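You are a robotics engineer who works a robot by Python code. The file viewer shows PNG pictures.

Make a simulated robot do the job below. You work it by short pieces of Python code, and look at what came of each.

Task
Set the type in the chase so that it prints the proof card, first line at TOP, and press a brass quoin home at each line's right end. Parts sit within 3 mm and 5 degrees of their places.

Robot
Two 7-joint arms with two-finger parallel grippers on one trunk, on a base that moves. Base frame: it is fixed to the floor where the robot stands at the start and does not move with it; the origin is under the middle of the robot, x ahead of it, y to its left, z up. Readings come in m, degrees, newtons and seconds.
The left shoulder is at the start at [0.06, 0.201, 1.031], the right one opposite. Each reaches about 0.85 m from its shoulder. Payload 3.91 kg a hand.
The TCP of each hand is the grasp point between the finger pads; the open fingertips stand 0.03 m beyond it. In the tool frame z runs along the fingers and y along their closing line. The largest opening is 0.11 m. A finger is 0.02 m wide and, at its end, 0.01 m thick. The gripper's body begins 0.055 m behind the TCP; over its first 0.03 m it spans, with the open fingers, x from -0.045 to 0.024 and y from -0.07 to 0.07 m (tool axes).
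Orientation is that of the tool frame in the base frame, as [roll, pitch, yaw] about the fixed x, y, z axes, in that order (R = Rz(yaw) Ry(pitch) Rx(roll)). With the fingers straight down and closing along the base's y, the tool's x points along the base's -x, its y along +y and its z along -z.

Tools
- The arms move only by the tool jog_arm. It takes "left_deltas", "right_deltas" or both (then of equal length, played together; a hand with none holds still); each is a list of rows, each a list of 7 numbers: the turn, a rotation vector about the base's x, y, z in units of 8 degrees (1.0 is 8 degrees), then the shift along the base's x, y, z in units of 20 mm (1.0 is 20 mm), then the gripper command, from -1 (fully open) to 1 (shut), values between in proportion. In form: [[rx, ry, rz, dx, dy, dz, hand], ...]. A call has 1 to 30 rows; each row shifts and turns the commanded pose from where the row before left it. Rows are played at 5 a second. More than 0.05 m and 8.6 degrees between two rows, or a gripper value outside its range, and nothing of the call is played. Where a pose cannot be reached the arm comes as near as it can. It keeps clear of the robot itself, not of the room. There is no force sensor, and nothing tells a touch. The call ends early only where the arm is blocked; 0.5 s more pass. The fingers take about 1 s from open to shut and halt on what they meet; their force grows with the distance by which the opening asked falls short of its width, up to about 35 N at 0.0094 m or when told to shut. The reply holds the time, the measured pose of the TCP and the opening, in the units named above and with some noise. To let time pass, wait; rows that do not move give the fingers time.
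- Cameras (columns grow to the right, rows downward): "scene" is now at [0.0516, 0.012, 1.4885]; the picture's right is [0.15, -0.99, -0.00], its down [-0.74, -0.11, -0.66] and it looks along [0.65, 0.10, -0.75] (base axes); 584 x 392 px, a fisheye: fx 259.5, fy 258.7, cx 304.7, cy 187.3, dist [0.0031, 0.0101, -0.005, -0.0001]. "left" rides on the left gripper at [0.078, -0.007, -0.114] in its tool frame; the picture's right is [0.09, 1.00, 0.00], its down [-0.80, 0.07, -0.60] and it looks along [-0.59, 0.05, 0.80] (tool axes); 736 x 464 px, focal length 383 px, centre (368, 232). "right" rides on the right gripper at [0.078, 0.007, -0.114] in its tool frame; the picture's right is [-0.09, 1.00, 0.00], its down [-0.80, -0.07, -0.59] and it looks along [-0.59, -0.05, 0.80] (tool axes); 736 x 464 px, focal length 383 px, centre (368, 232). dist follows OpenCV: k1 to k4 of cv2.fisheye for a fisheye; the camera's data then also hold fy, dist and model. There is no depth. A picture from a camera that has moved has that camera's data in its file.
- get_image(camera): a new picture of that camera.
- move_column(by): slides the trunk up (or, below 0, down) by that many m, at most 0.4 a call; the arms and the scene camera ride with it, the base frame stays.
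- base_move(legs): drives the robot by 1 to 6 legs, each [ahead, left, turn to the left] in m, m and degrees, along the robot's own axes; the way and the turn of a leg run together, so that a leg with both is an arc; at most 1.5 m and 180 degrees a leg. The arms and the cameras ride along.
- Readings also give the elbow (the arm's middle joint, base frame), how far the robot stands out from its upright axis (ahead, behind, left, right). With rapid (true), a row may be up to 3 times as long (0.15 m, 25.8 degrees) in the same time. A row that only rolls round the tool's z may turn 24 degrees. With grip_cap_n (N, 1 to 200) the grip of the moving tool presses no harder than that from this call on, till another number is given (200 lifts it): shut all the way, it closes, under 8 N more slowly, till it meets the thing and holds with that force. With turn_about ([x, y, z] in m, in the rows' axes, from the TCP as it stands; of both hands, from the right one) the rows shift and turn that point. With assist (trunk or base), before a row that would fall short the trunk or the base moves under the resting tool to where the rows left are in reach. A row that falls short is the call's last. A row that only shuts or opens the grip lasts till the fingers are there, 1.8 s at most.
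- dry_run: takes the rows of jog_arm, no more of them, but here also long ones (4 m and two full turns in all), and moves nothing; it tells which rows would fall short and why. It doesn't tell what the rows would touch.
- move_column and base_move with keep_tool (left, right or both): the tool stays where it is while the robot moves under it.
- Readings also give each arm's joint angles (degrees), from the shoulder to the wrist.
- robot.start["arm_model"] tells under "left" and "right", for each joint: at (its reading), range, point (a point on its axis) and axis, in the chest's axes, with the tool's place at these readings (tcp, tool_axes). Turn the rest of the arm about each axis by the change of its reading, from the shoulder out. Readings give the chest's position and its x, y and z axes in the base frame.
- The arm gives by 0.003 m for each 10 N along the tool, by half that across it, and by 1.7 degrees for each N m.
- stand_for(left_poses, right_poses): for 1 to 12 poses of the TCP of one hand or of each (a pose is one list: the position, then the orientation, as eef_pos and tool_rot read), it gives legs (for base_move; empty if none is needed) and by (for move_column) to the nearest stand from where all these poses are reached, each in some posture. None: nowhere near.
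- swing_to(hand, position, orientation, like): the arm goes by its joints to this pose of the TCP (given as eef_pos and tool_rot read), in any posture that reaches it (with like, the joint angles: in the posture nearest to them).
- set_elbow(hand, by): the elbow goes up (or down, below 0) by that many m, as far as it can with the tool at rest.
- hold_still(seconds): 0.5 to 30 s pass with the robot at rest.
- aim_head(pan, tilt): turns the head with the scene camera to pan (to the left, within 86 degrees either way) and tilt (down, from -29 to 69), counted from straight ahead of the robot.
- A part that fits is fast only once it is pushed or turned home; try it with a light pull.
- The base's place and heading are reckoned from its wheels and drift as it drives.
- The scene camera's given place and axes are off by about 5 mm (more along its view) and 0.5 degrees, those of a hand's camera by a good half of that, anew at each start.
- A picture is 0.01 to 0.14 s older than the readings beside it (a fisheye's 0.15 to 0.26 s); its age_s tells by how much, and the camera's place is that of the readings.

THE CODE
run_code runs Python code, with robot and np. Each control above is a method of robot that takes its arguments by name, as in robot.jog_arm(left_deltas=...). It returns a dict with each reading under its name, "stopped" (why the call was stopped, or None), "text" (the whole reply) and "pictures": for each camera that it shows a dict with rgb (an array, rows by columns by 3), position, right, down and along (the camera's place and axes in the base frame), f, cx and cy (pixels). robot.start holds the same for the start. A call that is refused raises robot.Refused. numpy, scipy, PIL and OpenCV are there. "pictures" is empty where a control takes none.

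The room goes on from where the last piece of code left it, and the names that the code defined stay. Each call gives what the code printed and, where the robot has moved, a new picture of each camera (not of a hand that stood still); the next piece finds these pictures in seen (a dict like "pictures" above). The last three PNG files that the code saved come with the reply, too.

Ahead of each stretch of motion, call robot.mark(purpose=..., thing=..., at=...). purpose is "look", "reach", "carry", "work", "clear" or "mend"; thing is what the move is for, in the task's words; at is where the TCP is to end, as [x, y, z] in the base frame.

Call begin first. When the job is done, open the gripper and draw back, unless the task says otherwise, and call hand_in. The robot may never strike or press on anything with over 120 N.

Request:
begin()

```text
The code runs in /workdir/runs/start0.
clock: 0.0
left_eef_pos: [0.3922, 0.2103, 1.1496]
left_tool_rot: [180.0, -0.1, 180.0]
left_finger_gap: 0.11
left_joint angles: [-17.0, 6.2, 0.2, 89.3, -19.1, 90.6, 18.0]
left_elbow: [0.0954, 0.3066, 1.3489]
right_eef_pos: [0.3974, -0.2017, 1.1455]
right_tool_rot: [180.0, 0.1, 179.9]
right_finger_gap: 0.11
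right_joint angles: [-5.3, 7.6, 14.7, 88.9, -20.7, 90.8, 21.0]
right_elbow: [0.1056, -0.3107, 1.3477]
trunk travel left (down, up): [-0.475, 0.115]
robot x, y, heading: [-0.002, 0.0018, 0.1]
stands out: [0.446, 0.287, 0.378, 0.385]
chest position: [0.0016, -0.0005, 1.0318]
chest axes: [[1.0, 0.0, -0.0013], [0.0, 1.0, 0.0], [0.0013, 0.0, 1.0]]
head pan, tilt: [8.6, 48.7]
at 0 s; pictures: scene, right, left
```

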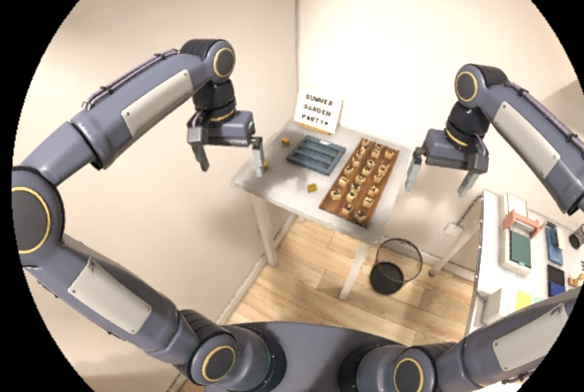

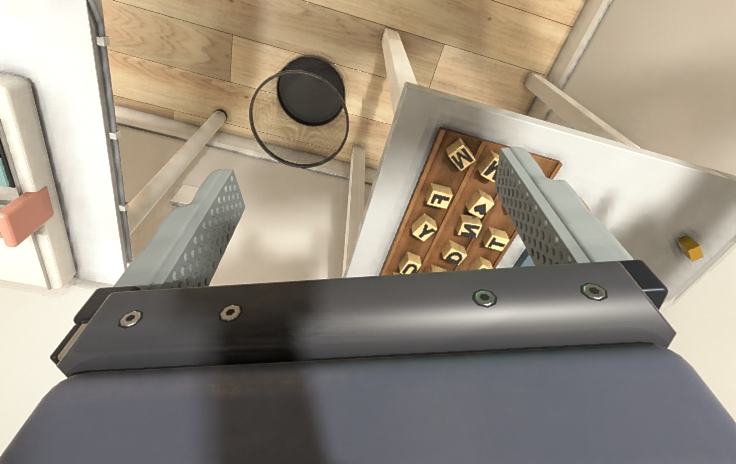

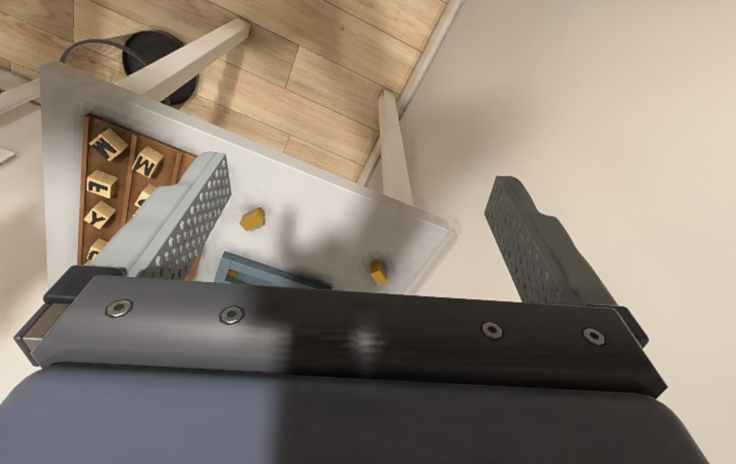

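```python
import cv2, json
from PIL import Image
print(robot.start.keys())
for k,v in robot.start.items():
    if k not in('pictures',): print(k, v)
P=robot.start['pictures']
for k,p in P.items():
    print(k,{a:(b if a!='rgb' else b.shape) for a,b in p.items()})
im=P['scene']['rgb']
Image.fromarray(im[70:260,220:430]).resize((210*5,190*5),Image.BICUBIC).save('a.png')
```

```text
dict_keys(['stopped', 'text', 'clock', 'left_eef_pos', 'left_tool_rot', 'left_finger_gap', 'left_joint angles', 'left_elbow', 'right_eef_pos', 'right_tool_rot', 'right_finger_gap', 'right_joint angles', 'right_elbow', 'trunk travel left (down, up)', 'robot x, y, heading', 'stands out', 'chest position', 'chest axes', 'head pan, tilt', 'pictures', 'arm_model'])
stopped None
text clock: 0.0
left_eef_pos: [0.3922, 0.2103, 1.1496]
left_tool_rot: [180.0, -0.1, 180.0]
left_finger_gap: 0.11
left_joint angles: [-17.0, 6.2, 0.2, 89.3, -19.1, 90.6, 18.0]
left_elbow: [0.0954, 0.3066, 1.3489]
right_eef_pos: [0.3974, -0.2017, 1.1455]
right_tool_rot: [180.0, 0.1, 179.9]
right_finger_gap: 0.11
right_joint angles: [-5.3, 7.6, 14.7, 88.9, -20.7, 90.8, 21.0]
right_elbow: [0.1056, -0.3107, 1.3477]
trunk travel left (down, up): [-0.475, 0.115]
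robot x, y, heading: [-0.002, 0.0018, 0.1]
stands out: [0.446, 0.287, 0.378, 0.385]
chest position: [0.0016, -0.0005, 1.0318]
chest axes: [[1.0, 0.0, -0.0013], [0.0, 1.0, 0.0], [0.0013, 0.0, 1.0]]
head pan, tilt: [8.6, 48.7]
clock 0.0
left_eef_pos [0.3922, 0.2103, 1.1496]
left_tool_rot [180.0, -0.1, 180.0]
left_finger_gap 0.11
left_joint angles [-17.0, 6.2, 0.2, 89.3, -19.1, 90.6, 18.0]
left_elbow [0.0954, 0.3066, 1.3489]
right_eef_pos [0.3974, -0.2017, 1.1455]
right_tool_rot [180.0, 0.1, 179.9]
right_finger_gap 0.11
right_joint angles [-5.3, 7.6, 14.7, 88.9, -20.7, 90.8, 21.0]
right_elbow [0.1056, -0.3107, 1.3477]
trunk travel left (down, up) [-0.475, 0.115]
robot x, y, heading [-0.002, 0.0018, 0.1]
stands out [0.446, 0.287, 0.378, 0.385]
chest position [0.0016, -0.0005, 1.0318]
chest axes [[1.0, 0.0, -0.0013], [0.0, 1.0, 0.0], [0.0013, 0.0, 1.0]]
head pan, tilt [8.6, 48.7]
arm_model {'left': {'at': [-17.01, 6.15, 0.19, 89.32, -19.15, 90.63, 18.01], 'range': [[-129.0, 129.0], [-84.0, 118.0], [-147.0, 147.0], [2.0, 152.0], [-164.0, 164.0], [-115.0, 115.0], [-172.0, 172.0]], 'point': [[0.0588, 0.1462, -0.1509], [0.0586, 0.2014, 0.0003], [0.0689, 0.233, 0.0961], [0.0929, 0.3067, 0.3197], [0.1878, 0.2758, 0.3209], [0.3896, 0.2102, 0.3236], [0.3897, 0.2102, 0.2536]], 'axis': [[-0.0012, 0.3429, 0.9394], [0.2929, 0.8983, -0.3275], [-0.1012, -0.3115, -0.9449], [0.296, 0.8973, -0.3275], [-0.9509, 0.3092, -0.0126], [0.3092, 0.951, 0.0005], [-0.0016, 0.0, 1.0]], 'slides': [False, False, False, False, False, False, False], 'tcp': [0.3899, 0.2102, 0.1186], 'tool_axes': [[-1.0, 0.0001, -0.0016], [0.0001, 1.0, 0.0], [0.0016, 0.0, -1.0]]}, 'right': {'at': [-5.25, 7.59, 14.67, 88.87, -20.73, 90.82, 20.96], 'range': [[-129.0, 129.0], [-84.0, 118.0], [-147.0, 147.0], [2.0, 152.0], [-164.0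, 164.0], [-115.0, 115.0], [-172.0, 172.0]], 'point': [[0.0588, -0.1462, -0.1509], [0.0586, -0.2014, 0.0003], [0.0719, -0.2347, 0.0952], [0.1027, -0.3125, 0.3165], [0.196, -0.2769, 0.3181], [0.3941, -0.2012, 0.3215], [0.3943, -0.2012, 0.2515]], 'axis': [[0.0012, 0.3429, -0.9394], [-0.092, 0.9354, 0.3413], [0.1303, -0.3285, 0.9355], [-0.339, 0.8719, 0.3534], [0.9341, 0.3566, 0.0162], [-0.3567, 0.9342, -0.0005], [0.0019, 0.0002, -1.0]], 'slides': [False, False, False, False, False, False, False], 'tcp': [0.3945, -0.2011, 0.1165], 'tool_axes': [[-1.0, 0.0011, -0.0019], [0.0011, 1.0, 0.0002], [0.0019, 0.0002, -1.0]]}}
scene {'position': array([0.0516, 0.012 , 1.4885]), 'right': array([ 1.500e-01, -9.887e-01, -2.000e-04]), 'down': array([-0.7434, -0.1126, -0.6593]), 'along': array([ 0.6518,  0.099 , -0.7519]), 'f': 259.5, 'cx': 304.7, 'cy': 187.3, 'fy': 258.7, 'dist': array([ 0.0031,  0.0101, -0.005 , -0.0001]), 'model': 'fisheye', 'age_s': 0.187, 'rgb': (392, 584, 3)}
right {'position': array([ 0.3199, -0.1927,  1.2593]), 'right': array([ 8.750e-02,  9.961e-01, -4.000e-04]), 'down': array([ 0.8011, -0.0701,  0.5943]), 'along': array([ 0.5921, -0.0524, -0.8042]), 'f': 382.9, 'cx': 368.0, 'cy': 232.0, 'age_s': 0.094, 'rgb': (464, 736, 3)}
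left {'position': array([0.3149, 0.2025, 1.2633]), 'right': array([-8.800e-02,  9.961e-01,  7.000e-04]), 'down': array([0.8019, 0.0705, 0.5933]), 'along': array([ 0.591 ,  0.0528, -0.805 ]), 'f': 382.9, 'cx': 368.0, 'cy': 232.0, 'age_s': 0.08, 'rgb': (464, 736, 3)}
at 0 s; pictures: a.png
```

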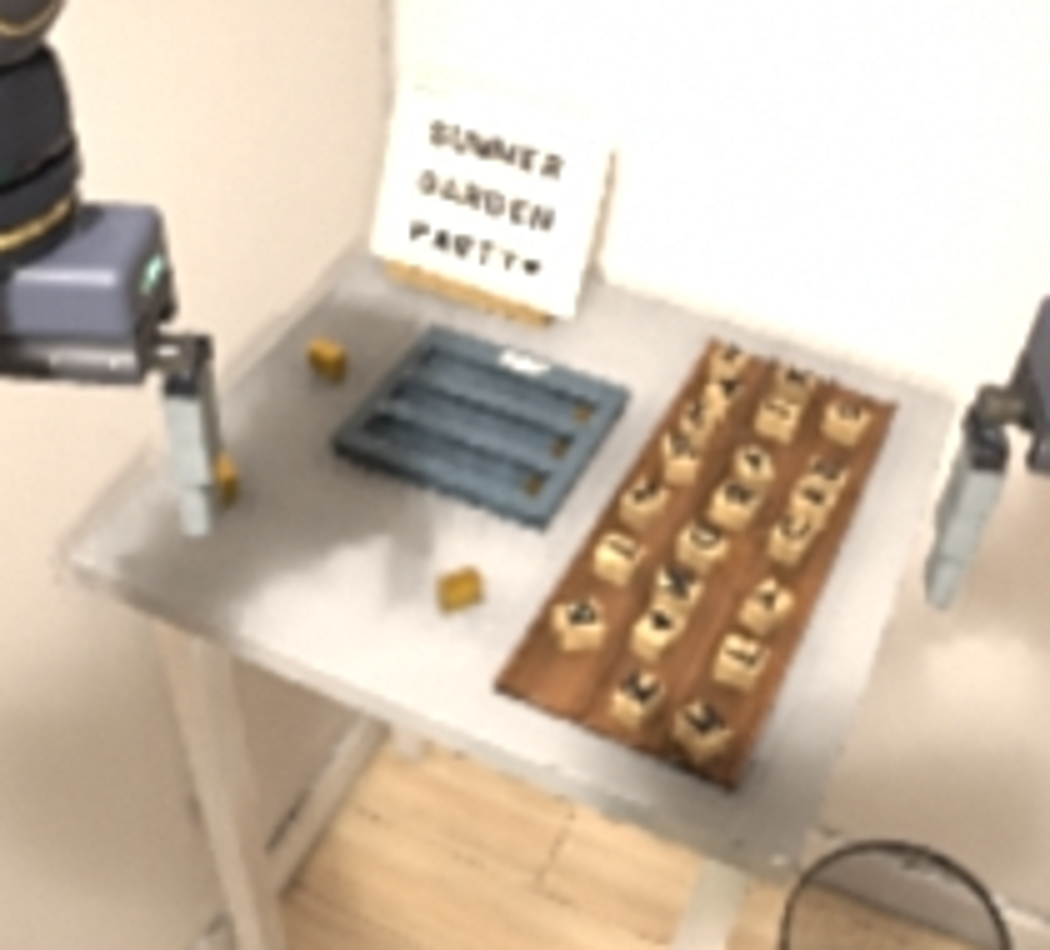

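```python
from scipy.spatial.transform import Rotation as Rot
from scipy.optimize import least_squares
np.set_printoptions(precision=4,suppress=True,linewidth=160)
def camR(p): return np.stack([p['right'],p['down'],p['along']],1)
def ray(p,u,v):
    if p.get('model')=='fisheye':
        K=np.array([[p['f'],0,p['cx']],[0,p['fy'],p['cy']],[0,0,1]])
        q=cv2.fisheye.undistortPoints(np.array([[[u,v]]],float),K,np.array(p['dist']))[0,0]
    else: q=[(u-p['cx'])/p['f'],(v-p['cy'])/p['f']]
    d=camR(p)@np.array([q[0],q[1],1.]); return d/np.linalg.norm(d)
def proj(p,X):
    X=np.asarray(X,float); sh=X.shape[:-1]
    c=(X.reshape(-1,3)-p['position'])@camR(p)
    if p.get('model')=='fisheye':
        r=np.hypot(c[:,0],c[:,1])+1e-12; th=np.arctan2(r,c[:,2]); k=p['dist']
        td=th*(1+k[0]*th**2+k[1]*th**4+k[2]*th**6+k[3]*th**8)
        o=np.stack([p['f']*td*c[:,0]/r+p['cx'],p['fy']*td*c[:,1]/r+p['cy']],1)
    else: o=np.stack([p['f']*c[:,0]/c[:,2]+p['cx'],p['f']*c[:,1]/c[:,2]+p['cy']],1)
    return o.reshape(*sh,2)
def onz(p,u,v,z):
    d=ray(p,u,v); return p['position']+d*(z-p['position'][2])/d[2]
def tri(obs):
    A=np.zeros((3,3));b=np.zeros(3)
    for p,u,v in obs:
        d=ray(p,u,v);M=np.eye(3)-np.outer(d,d);A+=M;b+=M@p['position']
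    X=np.linalg.solve(A,b)
    return X,[np.round(proj(p,X)-[u,v],1) for p,u,v in obs]
S,Rr,L=P['scene'],P['right'],P['left']
print(tri([(S,378,243),(Rr,408,84),(L,43,65)]))
print(tri([(S,232.4,181),(L,457,221)]))
print(tri([(S,367,227.4),(Rr,441,128),(L,88,114)]))
print(tri([(S,319.6,207.6),(Rr,561,161)]))
print('quoin',tri([(S,312,187.6),(Rr,691,247),(L,253,218)]))
def crop(p,u0,v0,u1,v1,s,name):
    im=p['rgb'] if isinstance(p,dict) else p
    Image.fromarray(im[v0:v1,u0:u1]).resize((int((u1-u0)*s),int((v1-v0)*s)),Image.BICUBIC).save(name)
crop(Rr,370,100,600,290,4,'a.png'); crop(L,60,100,400,300,3,'b.png')
```

```text
(array([ 0.4522, -0.1557,  0.801 ]), [array([0.4, 1. ]), array([1.8, 2.6]), array([-0.5, -0. ])])
(array([0.5788, 0.3369, 0.8691]), [array([-0.4,  0.3]), array([-1. ,  0.8])])
(array([ 0.5034, -0.1185,  0.808 ]), [array([0.4, 0.3]), array([0.8, 0.5]), array([0.3, 0.3])])
(array([0.5656, 0.04  , 0.8005]), [array([0.1, 0.3]), array([0.3, 0.7])])
quoin (array([0.5517, 0.0876, 0.9487]), [array([-7.2, -8.8]), array([-14.9, -34.1]), array([-19. ,   9.2])])
at 0 s; pictures: a.png, b.png
```

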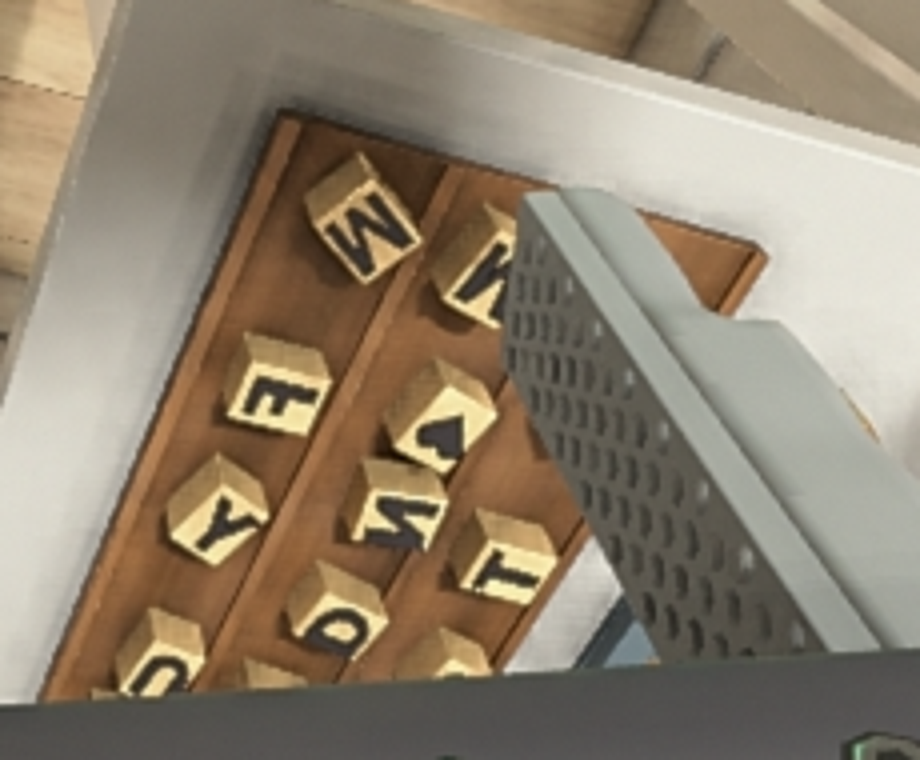

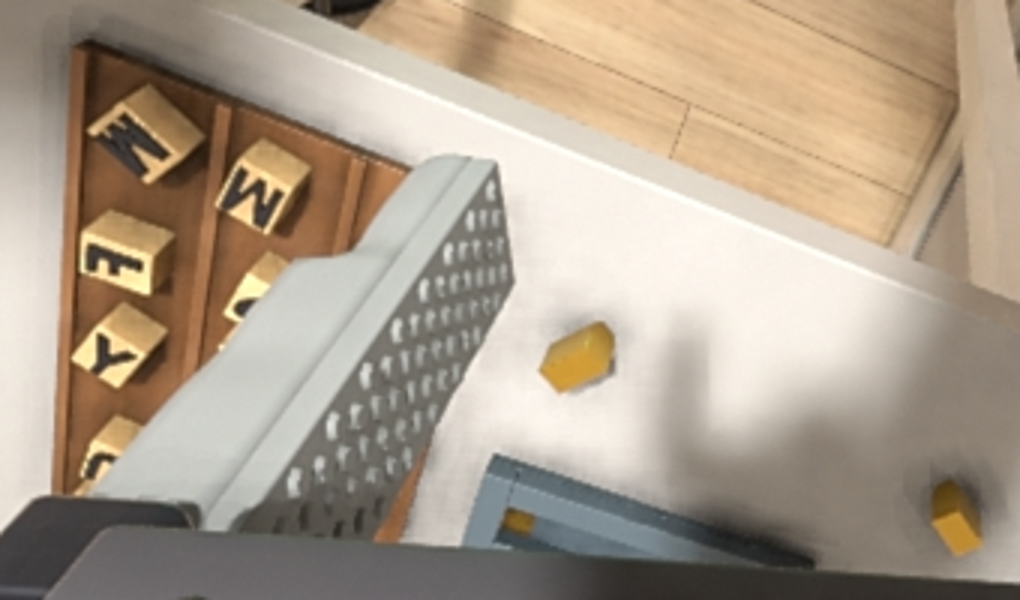

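```python
def ortho(p,c,ang,w,h,z,res,grid=None):
    # image up = direction ang (deg) in base frame; centre c; w across, h along
    a=np.radians(ang); e1=np.array([np.cos(a),np.sin(a),0]); e2=np.array([-np.sin(a),np.cos(a),0])
    W,H=int(round(w/res)),int(round(h/res))
    uu,vv=np.meshgrid(np.arange(W),np.arange(H))
    X=np.array([c[0],c[1],z])+((H-1)/2-vv)[...,None]*res*e1+((W-1)/2-uu)[...,None]*res*e2
    q=proj(p,X).astype(np.float32)
    o=cv2.remap(p['rgb'],q[...,0],q[...,1],cv2.INTER_CUBIC)
    return o
o=ortho(S,(0.75,0.1),0,1.0,0.9,0.80,0.001)
for i in range(0,1000,100): cv2.line(o,(i,0),(i,899),(0,160,255),1); cv2.putText(o,'%.1f'%(0.6-i/1000),(i+2,12),0,0.45,(255,0,0))
for j in range(0,900,100): cv2.line(o,(0,j),(999,j),(0,160,255),1); cv2.putText(o,'%.1f'%(1.2-j/1000),(2,j+12),0,0.45,(255,0,0))
Image.fromarray(o).save('a.png')
o=ortho(S,(0.4,0.0),0,3.0,2.6,0.0,0.003)
Image.fromarray(o).save('b.png')
```

```text
at 0 s; pictures: a.png, b.png
```

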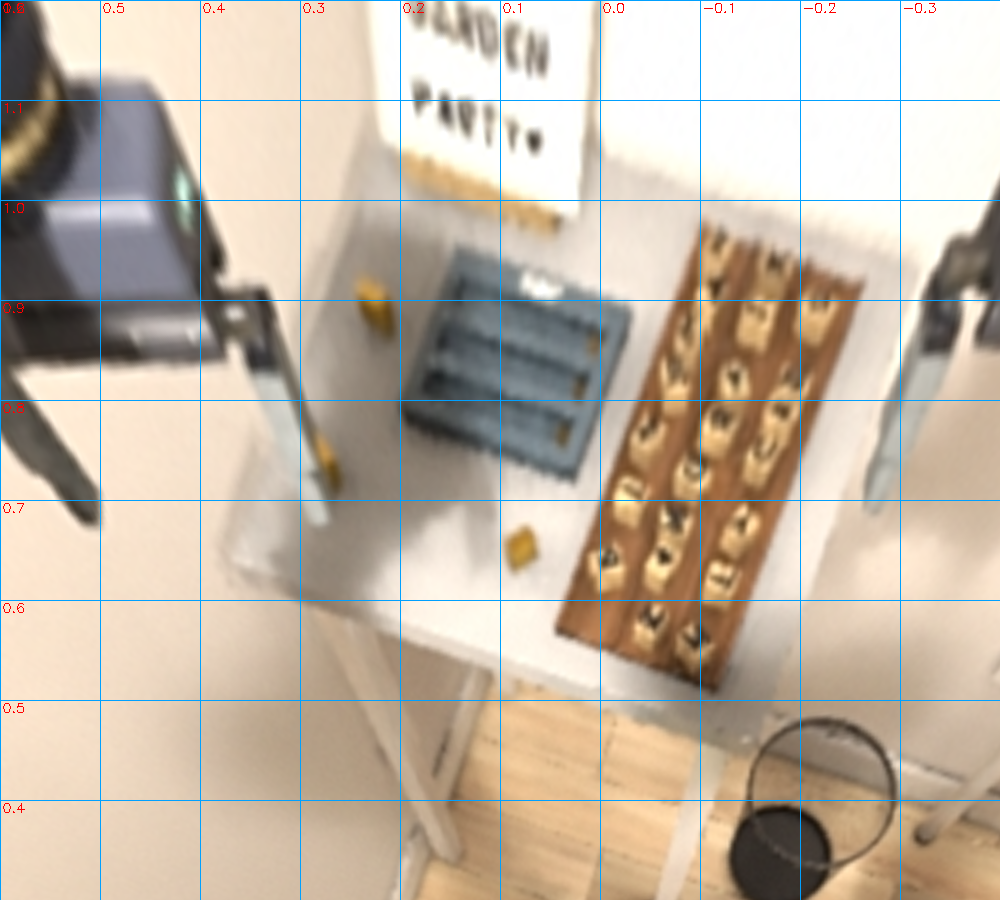

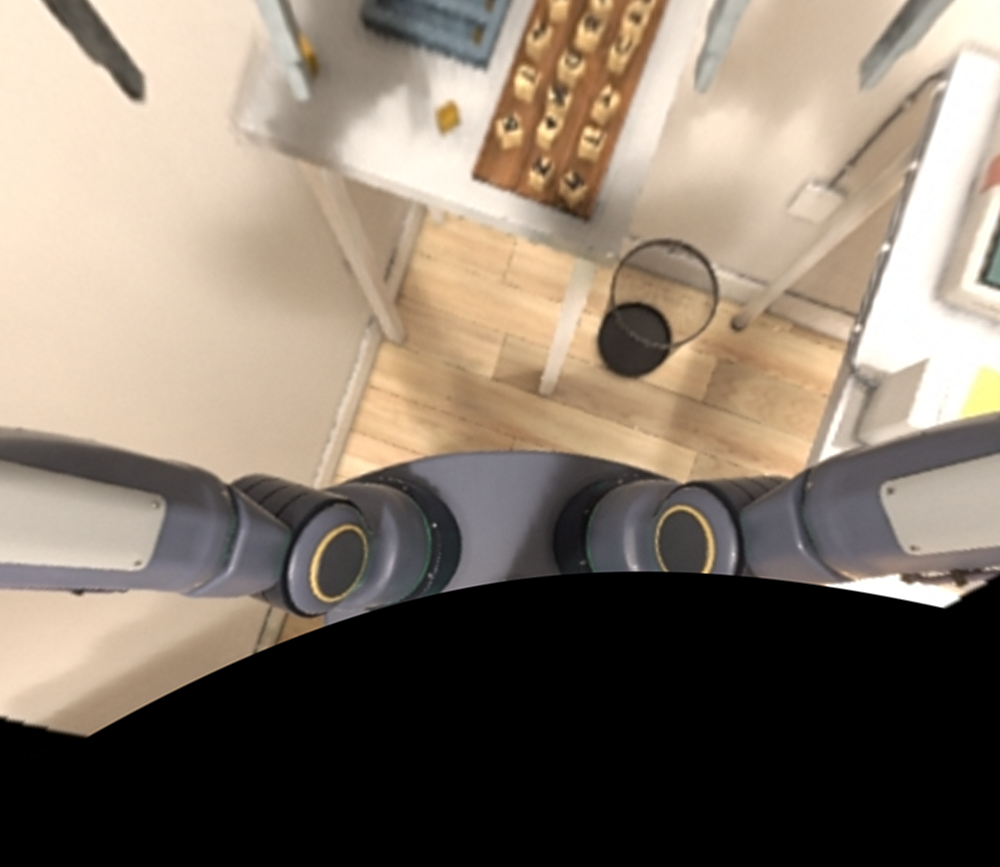

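```python
AM=robot.start['arm_model']['left']
def fk(q,AM=AM):
    R=np.eye(3);t=np.zeros(3);pts=[]
    for i in range(7):
        a=np.array(AM['axis'][i]);a=a/np.linalg.norm(a);p=np.array(AM['point'][i])
        pts.append(R@p+t)
        Ri=Rot.from_rotvec(a*np.radians(q[i]-AM['at'][i])).as_matrix()
        t=R@(p-Ri@p)+t;R=R@Ri
    return R@np.array(AM['tcp'])+t,R@np.array(AM['tool_axes']).T,pts
def Rz(d): return Rot.from_euler('z',d,degrees=True).as_matrix()
R0=np.diag([-1.,1,-1])
rg=np.array(AM['range'])
def ik(p,R,q0):
    def f(q):
        a,b,_=fk(q); return np.r_[(a-p)*100,Rot.from_matrix(b@R.T).as_rotvec()*30,(q-q0)*[.002,.002,.004,0,.002,0,0]]
    r=least_squares(f,q0,bounds=(rg[:,0],rg[:,1])); return r.x,np.linalg.norm(r.fun[:6])
base=np.array([0.16,0.085]);phi=-30
for nm,(u,v,yaw) in dict(far1=(0.9,0.134,0),far2=(0.885,0.083,80),near=(0.54,0.09,-80),near2=(0.54,0.14,80),ch1=(0.82,0.42,90),ch2=(0.82,0.42,-90),ch3=(0.71,0.29,90),q=(0.77,0.5,0)).items():
    p=Rz(-phi)@np.array([u-base[0],v-base[1],0.84-1.0318])
    q,e=ik(p,Rz(yaw-phi)@R0,np.array(AM['at']))
    el=Rz(phi)@fk(q)[2][3]+[base[0],base[1],1.0318]
    print(nm,q.round(0),round(e,3),el)
for uv in [(482,190),(470,330),(505,193)]: print(Rz(19)@onz(S,*uv,0.76))
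for uv in [(295,120),(336,133),(300,85),(342,98)]: print(Rz(19)@onz(S,*uv,0.82))
T=Rz(-19)
print(robot.stand_for(left_poses=[list(T@[u,v,0.84])+[180,0,161] for u,v in [(0.9,0.134),(0.885,0.083),(0.54,0.09),(0.82,0.42),(0.77,0.5)]])['text'])
```

```text
far1 [ 18.  59.  -3.  47. -18.  68.  17.] 0.001 [0.623  0.2166 1.1625]
far2 [ 13.  60.  -3.  49. -19.  67. 102.] 0.001 [0.6192 0.1921 1.1667]
near [ -7.  27.  -6. 131. -40.  28. -11.] 0.001 [0.4871 0.2258 1.3209]
near2 [  0.  22.  -7. 136. -42.  26. 142.] 0.001 [0.4761 0.26   1.3259]
ch1 [ 45.  42.  -6.  67. -11.  57.  76.] 0.001 [0.5667 0.355  1.2152]
ch2 [  45.   42.   -6.   67.  -11.   57. -104.] 0.001 [0.5667 0.355  1.2152]
ch3 [ 30.  27.  -9. 103. -19.  39.  97.] 0.0 [0.5157 0.3145 1.2879]
q [ 54.  38.  -7.  70.  -7.  55. -26.] 0.001 [0.5414 0.3865 1.2244]
[ 0.9568 -0.3711  0.76  ]
[ 0.3341 -0.3812  0.76  ]
[ 1.004  -0.5021  0.76  ]
[0.9075 0.5298 0.82  ]
[0.9026 0.3252 0.82  ]
[1.2408 0.6844 0.82  ]
[1.2107 0.4168 0.82  ]
legs: [[0.225, 0.075, 0.0], [0.0, 0.0, -60.0]]
by: 0.1
at 0 s; pictures: scene
```

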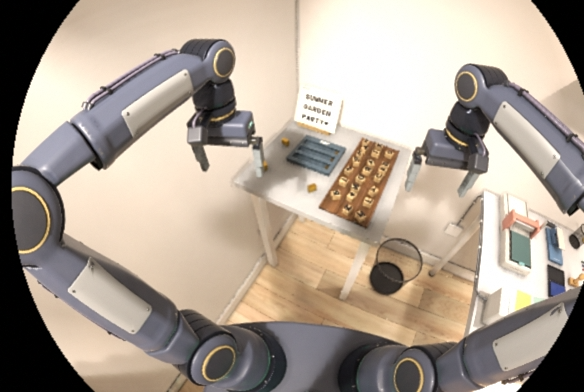

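```python
robot.mark(purpose='reach',thing='type in the tray',at=[0.59,-0.13,1.15])
r=robot.base_move(legs=[[0.16,0.105,-50]])
print(r['text'])
r=robot.aim_head(pan=42,tilt=52)
print(r['text'])
```

```text
clock: 2.8
left_eef_pos: [0.5883, -0.1608, 1.1481]
left_tool_rot: [-180.0, -0.1, 127.7]
left_finger_gap: 0.11
left_joint angles: [-17.0, 6.2, 0.2, 89.2, -19.1, 90.8, 18.0]
left_elbow: [0.481, 0.1351, 1.3489]
right_eef_pos: [0.2653, -0.4141, 1.1445]
right_tool_rot: [179.9, -0.1, 127.6]
right_finger_gap: 0.11
right_joint angles: [-5.3, 7.6, 14.7, 88.9, -20.7, 90.9, 21.0]
right_elbow: [-0.0016, -0.2523, 1.3481]
trunk travel left (down, up): [-0.475, 0.115]
robot x, y, heading: [0.1807, 0.0212, -52.7]
stands out: [0.445, 0.287, 0.378, 0.385]
chest position: [0.1826, 0.0216, 1.0306]
chest axes: [[0.6098, -0.7925, -0.0011], [0.7925, 0.6098, 0.0], [0.0007, -0.0009, 1.0]]
head pan, tilt: [8.6, 48.7]
clock: 4.2
left_eef_pos: [0.5886, -0.161, 1.1479]
left_tool_rot: [-180.0, -0.1, 127.7]
left_finger_gap: 0.11
left_joint angles: [-17.0, 6.2, 0.2, 89.2, -19.1, 90.8, 18.0]
left_elbow: [0.481, 0.1351, 1.3489]
right_eef_pos: [0.2658, -0.4145, 1.1443]
right_tool_rot: [179.9, -0.1, 127.6]
right_finger_gap: 0.11
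right_joint angles: [-5.3, 7.6, 14.7, 88.8, -20.7, 90.9, 21.0]
right_elbow: [-0.0016, -0.2523, 1.3481]
trunk travel left (down, up): [-0.475, 0.115]
robot x, y, heading: [0.1806, 0.0212, -52.7]
stands out: [0.446, 0.287, 0.377, 0.385]
chest position: [0.1826, 0.0215, 1.0306]
chest axes: [[0.6103, -0.7922, -0.0013], [0.7922, 0.6103, 0.0], [0.0008, -0.001, 1.0]]
head pan, tilt: [42.0, 51.9]
at 4 s; pictures: scene, right, left
```

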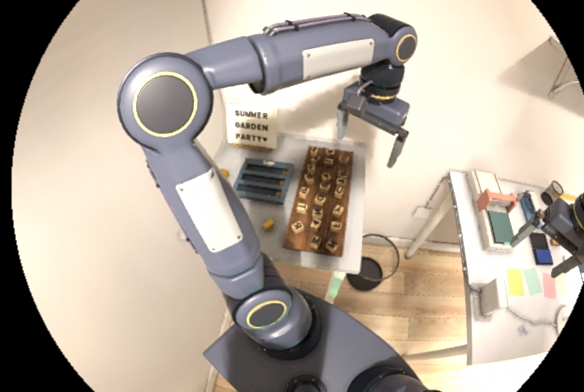

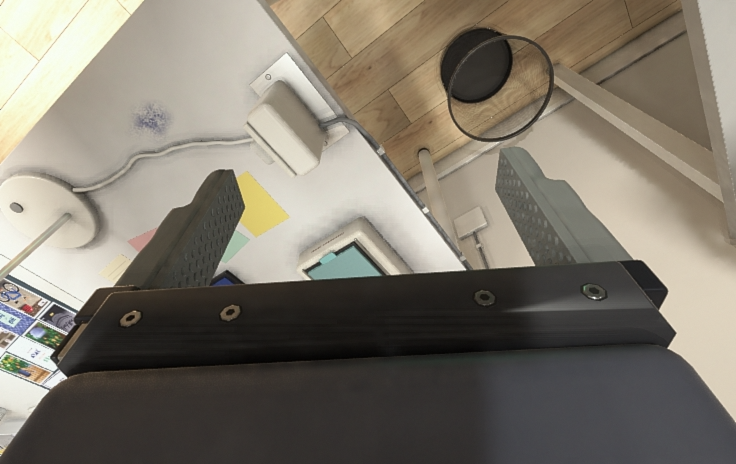

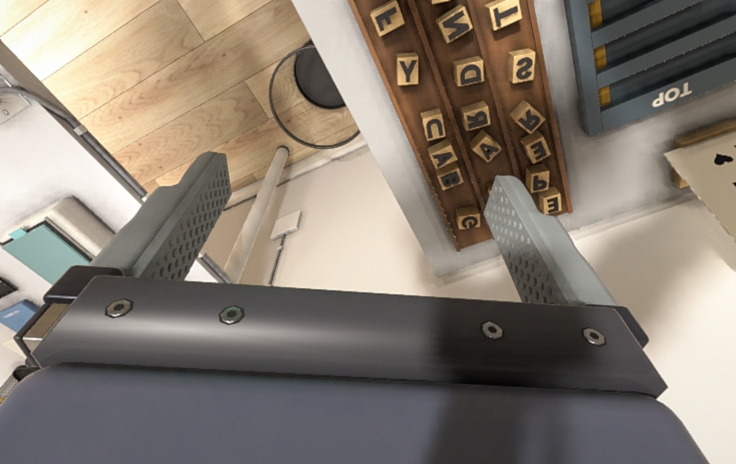

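```python
def snap(cam,n=4):
    ps=[];rs=[]
    for i in range(n):
        r=robot.get_image(camera=cam); ps.append(r['pictures'][cam]); rs.append(r)
    p=dict(ps[-1]); p['rgb']=np.mean([q['rgb'].astype(float) for q in ps],0).round().astype(np.uint8)
    for k in('position','right','down','along'): p[k]=np.mean([q[k] for q in ps],0)
    p['r']={k:v for k,v in rs[-1].items() if k!='pictures'}
    p['all']=[{k:v for k,v in x.items() if k!='pictures'} for x in rs]
    return p
S1=snap('scene',6);L1=snap('left',6)
print(L1['r'])
print([x.get('left_eef_pos') for x in L1['all']])
TA=-19.
def T2B(u,v,z=0): return Rz(TA)@np.array([u,v,z])
def B2T(X): return Rz(-TA)@np.asarray(X)
def tortho(p,u0,u1,v0,v1,z,res,grid=0.05):
    o=ortho(p,T2B((u0+u1)/2,(v0+v1)/2),TA,v1-v0,u1-u0,z,res).copy()
    if grid:
        for u in np.arange(np.ceil(u0/grid)*grid,u1,grid):
            j=int(round((u1-u)/res-.5)); cv2.line(o,(0,j),(12,j),(255,0,0),1); cv2.putText(o,'%.3f'%u,(14,j+4),0,0.4,(255,0,0))
        for v in np.arange(np.ceil(v0/grid)*grid,v1,grid):
            i=int(round((v1-v)/res-.5)); cv2.line(o,(i,0),(i,12),(255,0,0),1); cv2.putText(o,'%.3f'%v,(i-18,24),0,0.4,(255,0,0))
    return o
def save(o,n): Image.fromarray(o).save(n)
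save(tortho(S1,0.45,1.0,-0.02,0.58,0.825,0.0006),'a.png')
save(tortho(L1,0.45,1.0,-0.02,0.58,0.825,0.0006),'b.png')
crop(S1,215,90,295,160,10,'c.png')
```

```text
{'stopped': None, 'text': 'taken', 'taken': ''}
[None, None, None, None, None, None]
at 4 s; pictures: a.png, b.png, c.png
```

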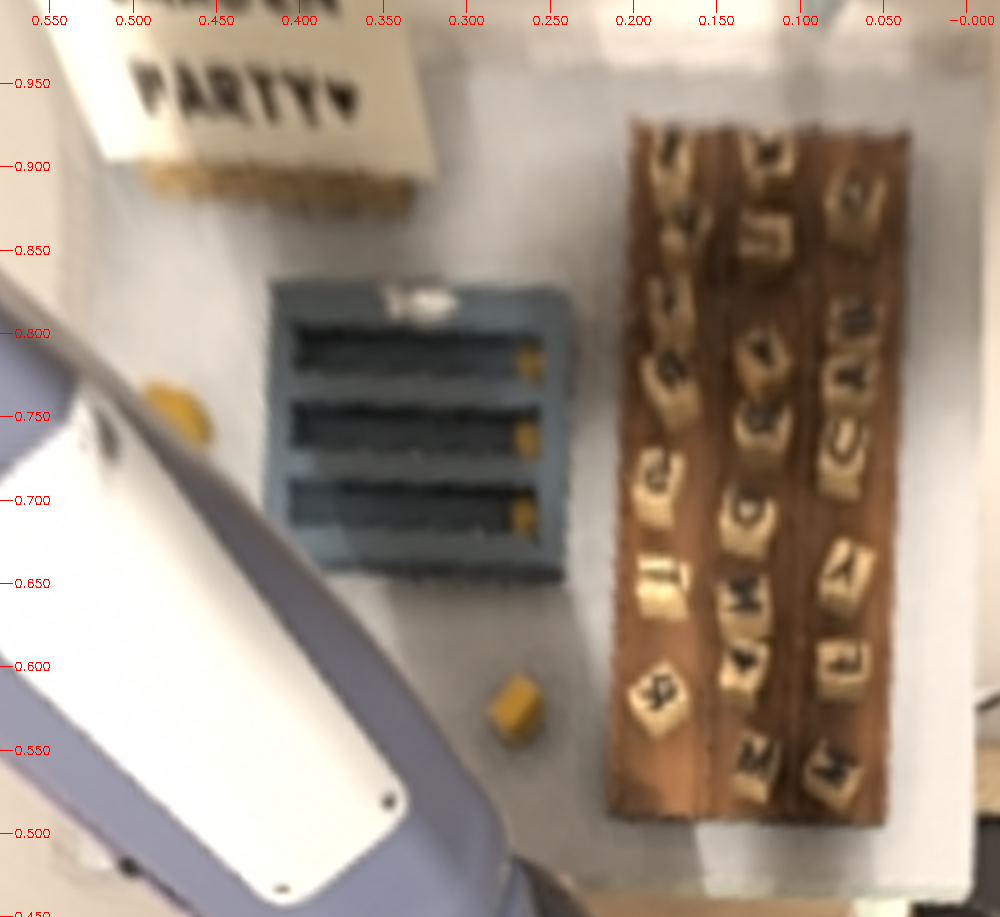

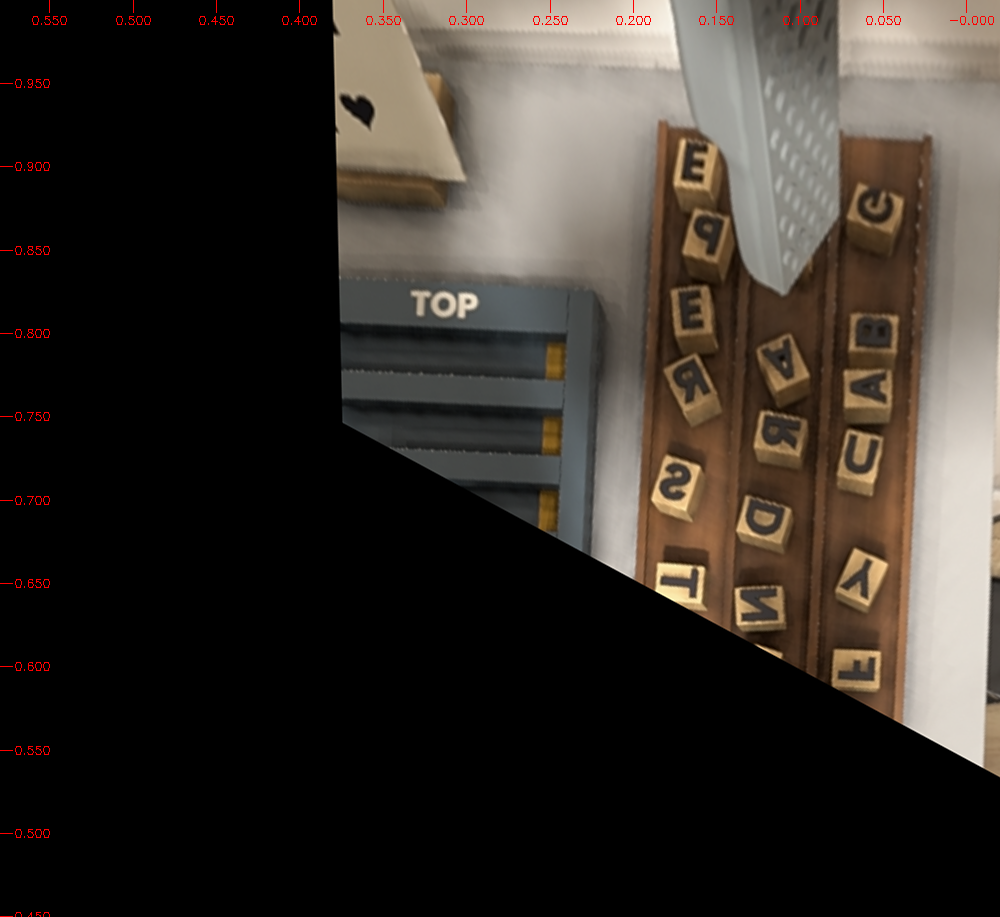

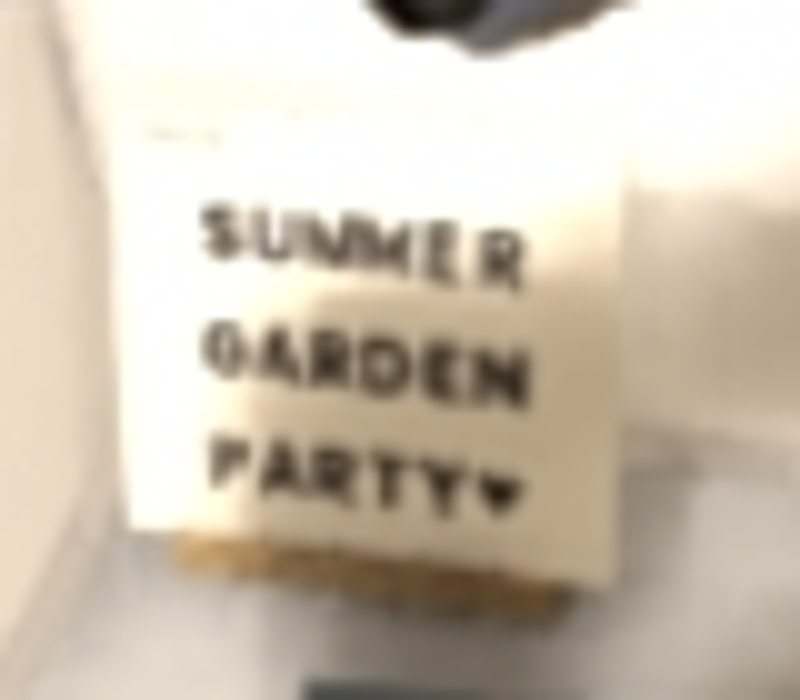

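```python
import time
TA=-21.
def Rtool(yaw): return Rz(yaw+TA)@R0
def rpy2R(a): return Rot.from_euler('xyz',a,degrees=True).as_matrix()
CMD=dict(p=np.array(r['left_eef_pos']),R=rpy2R(r['left_tool_rot']),g=-1.)
def gcmd(gap): return float(np.clip(1-2*gap/0.11,-1,1))
def cur():
    M=Rz(-TA)@CMD['R']@R0.T
    return B2T(CMD['p']), np.degrees(np.arctan2(M[1,0],M[0,0]))
def rows_from(poses):
    rows=[];p,R=CMD['p'],CMD['R']
    for (p1,R1,g) in poses:
        rv=Rot.from_matrix(R1@R.T).as_rotvec(degrees=True)
        rows.append([*(rv/8).tolist(),*((p1-p)/0.02).tolist(),float(g)]);p,R=p1,R1
    return rows
LOG=[]
def play(poses,**kw):
    global last
    for i in range(0,len(poses),30):
        ch=poses[i:i+30]
        last=robot.jog_arm(left_deltas=rows_from(ch),**kw)
        CMD.update(p=ch[-1][0],R=ch[-1][1],g=ch[-1][2])
        e=B2T(np.array(last['left_eef_pos'])-CMD['p'])*1000
        er=Rot.from_matrix(Rz(-TA)@rpy2R(last['left_tool_rot'])@CMD['R'].T@Rz(TA)).as_rotvec(degrees=True)
        print('t',last['clock'],'T',B2T(last['left_eef_pos']),'err mm',e.round(1),'deg',er.round(2),'gap',last['left_finger_gap'],'stop',last['stopped'])
        LOG.append({k:v for k,v in last.items() if k!='pictures'})
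        if last['stopped']: print(last['text']); raise RuntimeError('stopped')
    return last
def ease(n):
    t=np.linspace(0,1,n+1); v=np.minimum(1,np.minimum(np.arange(n)+1,n-np.arange(n))/2.5); return np.cumsum(v)/v.sum()
def line(T,yaw,g=None,step=0.04,rstep=8.0):
    p0,y0=cur(); T=np.array(T,float); g0=CMD['g']; g=g0 if g is None else g
    n=1
    while True:
        s=ease(n); m=np.diff(np.r_[0,s]).max()
        if m*np.linalg.norm(T-p0)<=step and m*abs(yaw-y0)<=rstep: break
        n+=1
    return [(T2B(*(p0+(T-p0)*k)),Rtool(y0+(yaw-y0)*k),g) for k in s]
print(cur())
tgt=[0.72,0.16,0.975]
ps=line(tgt,-90,gcmd(0.04))
print(len(ps),robot.dry_run(left_deltas=rows_from(ps))['text'])
robot.mark(purpose='reach',thing='type in the tray',at=T2B(*tgt).tolist())
play(ps); print(last['text'])
L2=snap('left',6);S2=snap('scene',4)
save(tortho(L2,0.49,0.95,0.0,0.3,0.83,0.0004),'a.png')
```

```text
(array([0.6072, 0.0606, 1.1479]), np.float64(-31.30000000000002))
9 every row is in reach
t 6.9 T [0.7196 0.1604 0.9756] err mm [-0.4  0.4  0.6] deg [-0.  -0.1  0. ] gap 0.0405 stop None
clock: 6.9
left_eef_pos: [0.7293, -0.1081, 0.9756]
left_tool_rot: [179.9, 0.0, 69.0]
left_finger_gap: 0.0405
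left_joint angles: [8.2, 17.5, -6.8, 96.9, -19.7, 61.8, -64.4]
left_elbow: [0.5369, 0.093, 1.3288]
right_eef_pos: [0.2653, -0.4145, 1.1459]
right_tool_rot: [179.9, -0.1, 127.6]
right_finger_gap: 0.11
right_joint angles: [-5.3, 7.6, 14.7, 88.9, -20.7, 90.9, 21.0]
right_elbow: [-0.0016, -0.2523, 1.3481]
left joints allow a turn about the tool's z of: [110.0, -300.0]
trunk travel left (down, up): [-0.475, 0.115]
robot x, y, heading: [0.1806, 0.0212, -52.7]
stands out: [0.497, 0.287, 0.442, 0.385]
chest position: [0.183, 0.0215, 1.0306]
chest axes: [[0.6103, -0.7922, -0.0015], [0.7922, 0.6103, -0.0003], [0.0011, -0.001, 1.0]]
head pan, tilt: [42.0, 51.9]
at 7 s; pictures: scene, left, a.png
```

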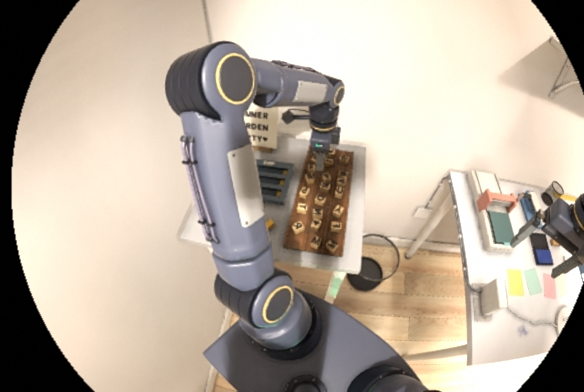

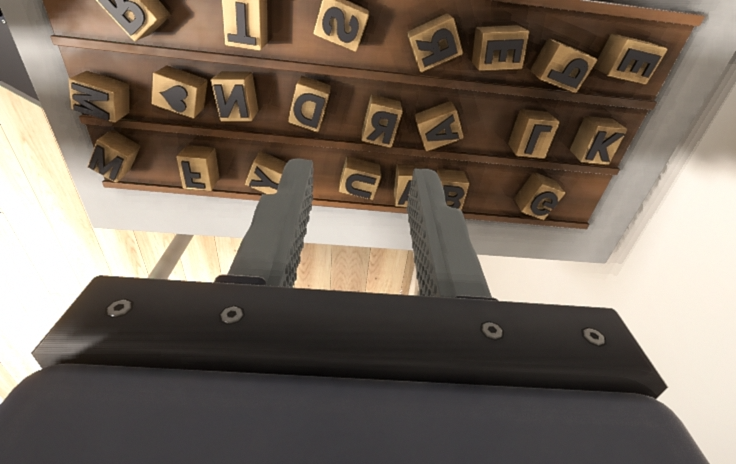

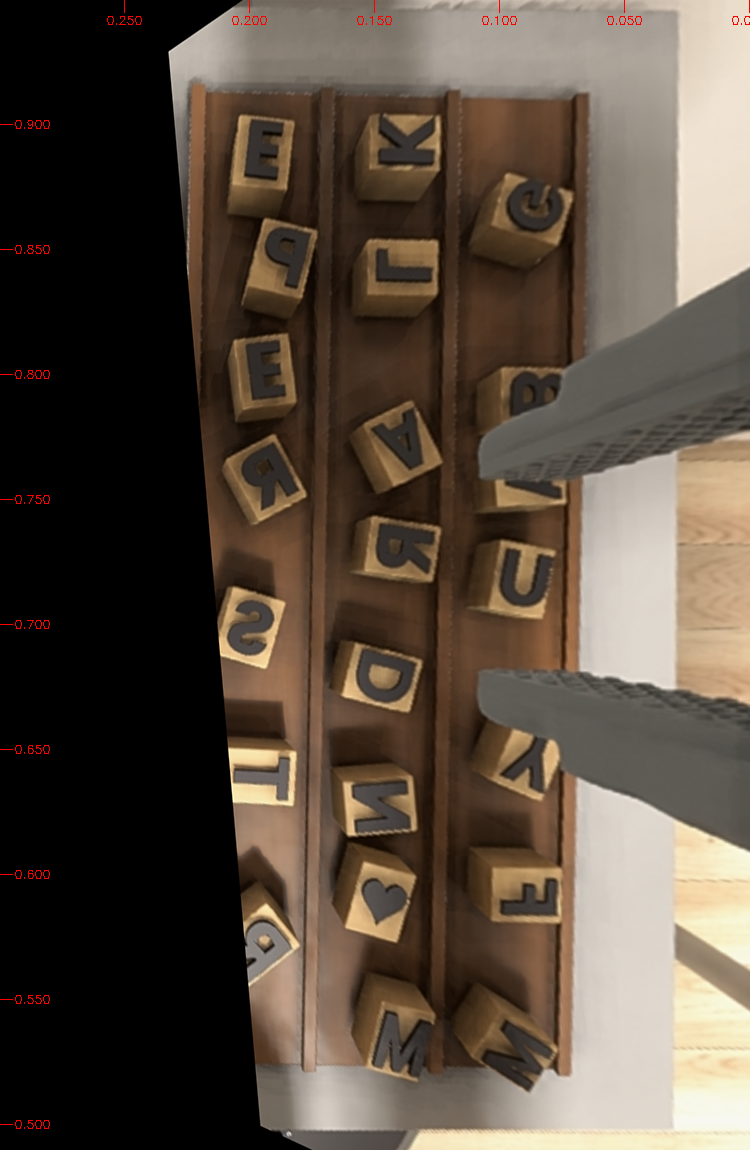

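```python
for i in range(4):
    p=robot.get_image(camera='left')['pictures']['left']; print(p['position'],p['right'],p['along'],p['f'])
def gcrop(p,u0,v0,u1,v1,s,name,gam=1.0,pts=None,lines=None):
    im=p['rgb'] if isinstance(p,dict) else p
    M=np.array([[s,0,(-u0+.5)*s-.5],[0,s,(-v0+.5)*s-.5]],float)
    o=cv2.warpAffine(im,M,(int((u1-u0)*s),int((v1-v0)*s)),flags=cv2.INTER_CUBIC)
    o=(255*(o/255.)**gam).astype(np.uint8).copy()
    f=lambda q:tuple(int(round(x*16)) for x in (M@[q[0],q[1],1]))
    if lines is not None:
        for a,b in lines: cv2.line(o,f(a),f(b),(0,255,0),1,cv2.LINE_AA,4)
    if pts is not None:
        for q in pts: cv2.circle(o,f(q),32,(255,0,0),1,cv2.LINE_AA,4)
    st=10 if s>=5 else 20
    for u in range(-(-u0//st)*st,u1,st):
        x=int((u-u0+.5)*s-.5); cv2.line(o,(x,0),(x,7),(255,0,0)); cv2.putText(o,str(u),(x-12,19),0,0.38,(255,0,0))
    for v in range(-(-v0//st)*st,v1,st):
        y=int((v-v0+.5)*s-.5); cv2.line(o,(0,y),(7,y),(255,0,0)); cv2.putText(o,str(v),(9,y+4),0,0.38,(255,0,0))
    if name: save(o,name)
    return o
gcrop(L2,240,130,480,300,5,'a.png',0.7)
gcrop(L2,280,0,500,160,5,'b.png',0.7)
gcrop(L2,480,20,690,180,5,'c.png',0.7)
```

```text
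[ 0.7503 -0.0328  1.0914] [ 0.9608 -0.2774  0.0012] [-0.1641 -0.5722 -0.8035] 382.9
[ 0.7503 -0.0328  1.0914] [ 0.9608 -0.2774  0.0012] [-0.1641 -0.5722 -0.8035] 382.9
[ 0.7503 -0.0328  1.0914] [ 0.9608 -0.2774  0.0012] [-0.1641 -0.5722 -0.8035] 382.9
[ 0.7503 -0.0328  1.0914] [ 0.9608 -0.2774  0.0012] [-0.1641 -0.5722 -0.8035] 382.9
at 7 s; pictures: a.png, b.png, c.png
```

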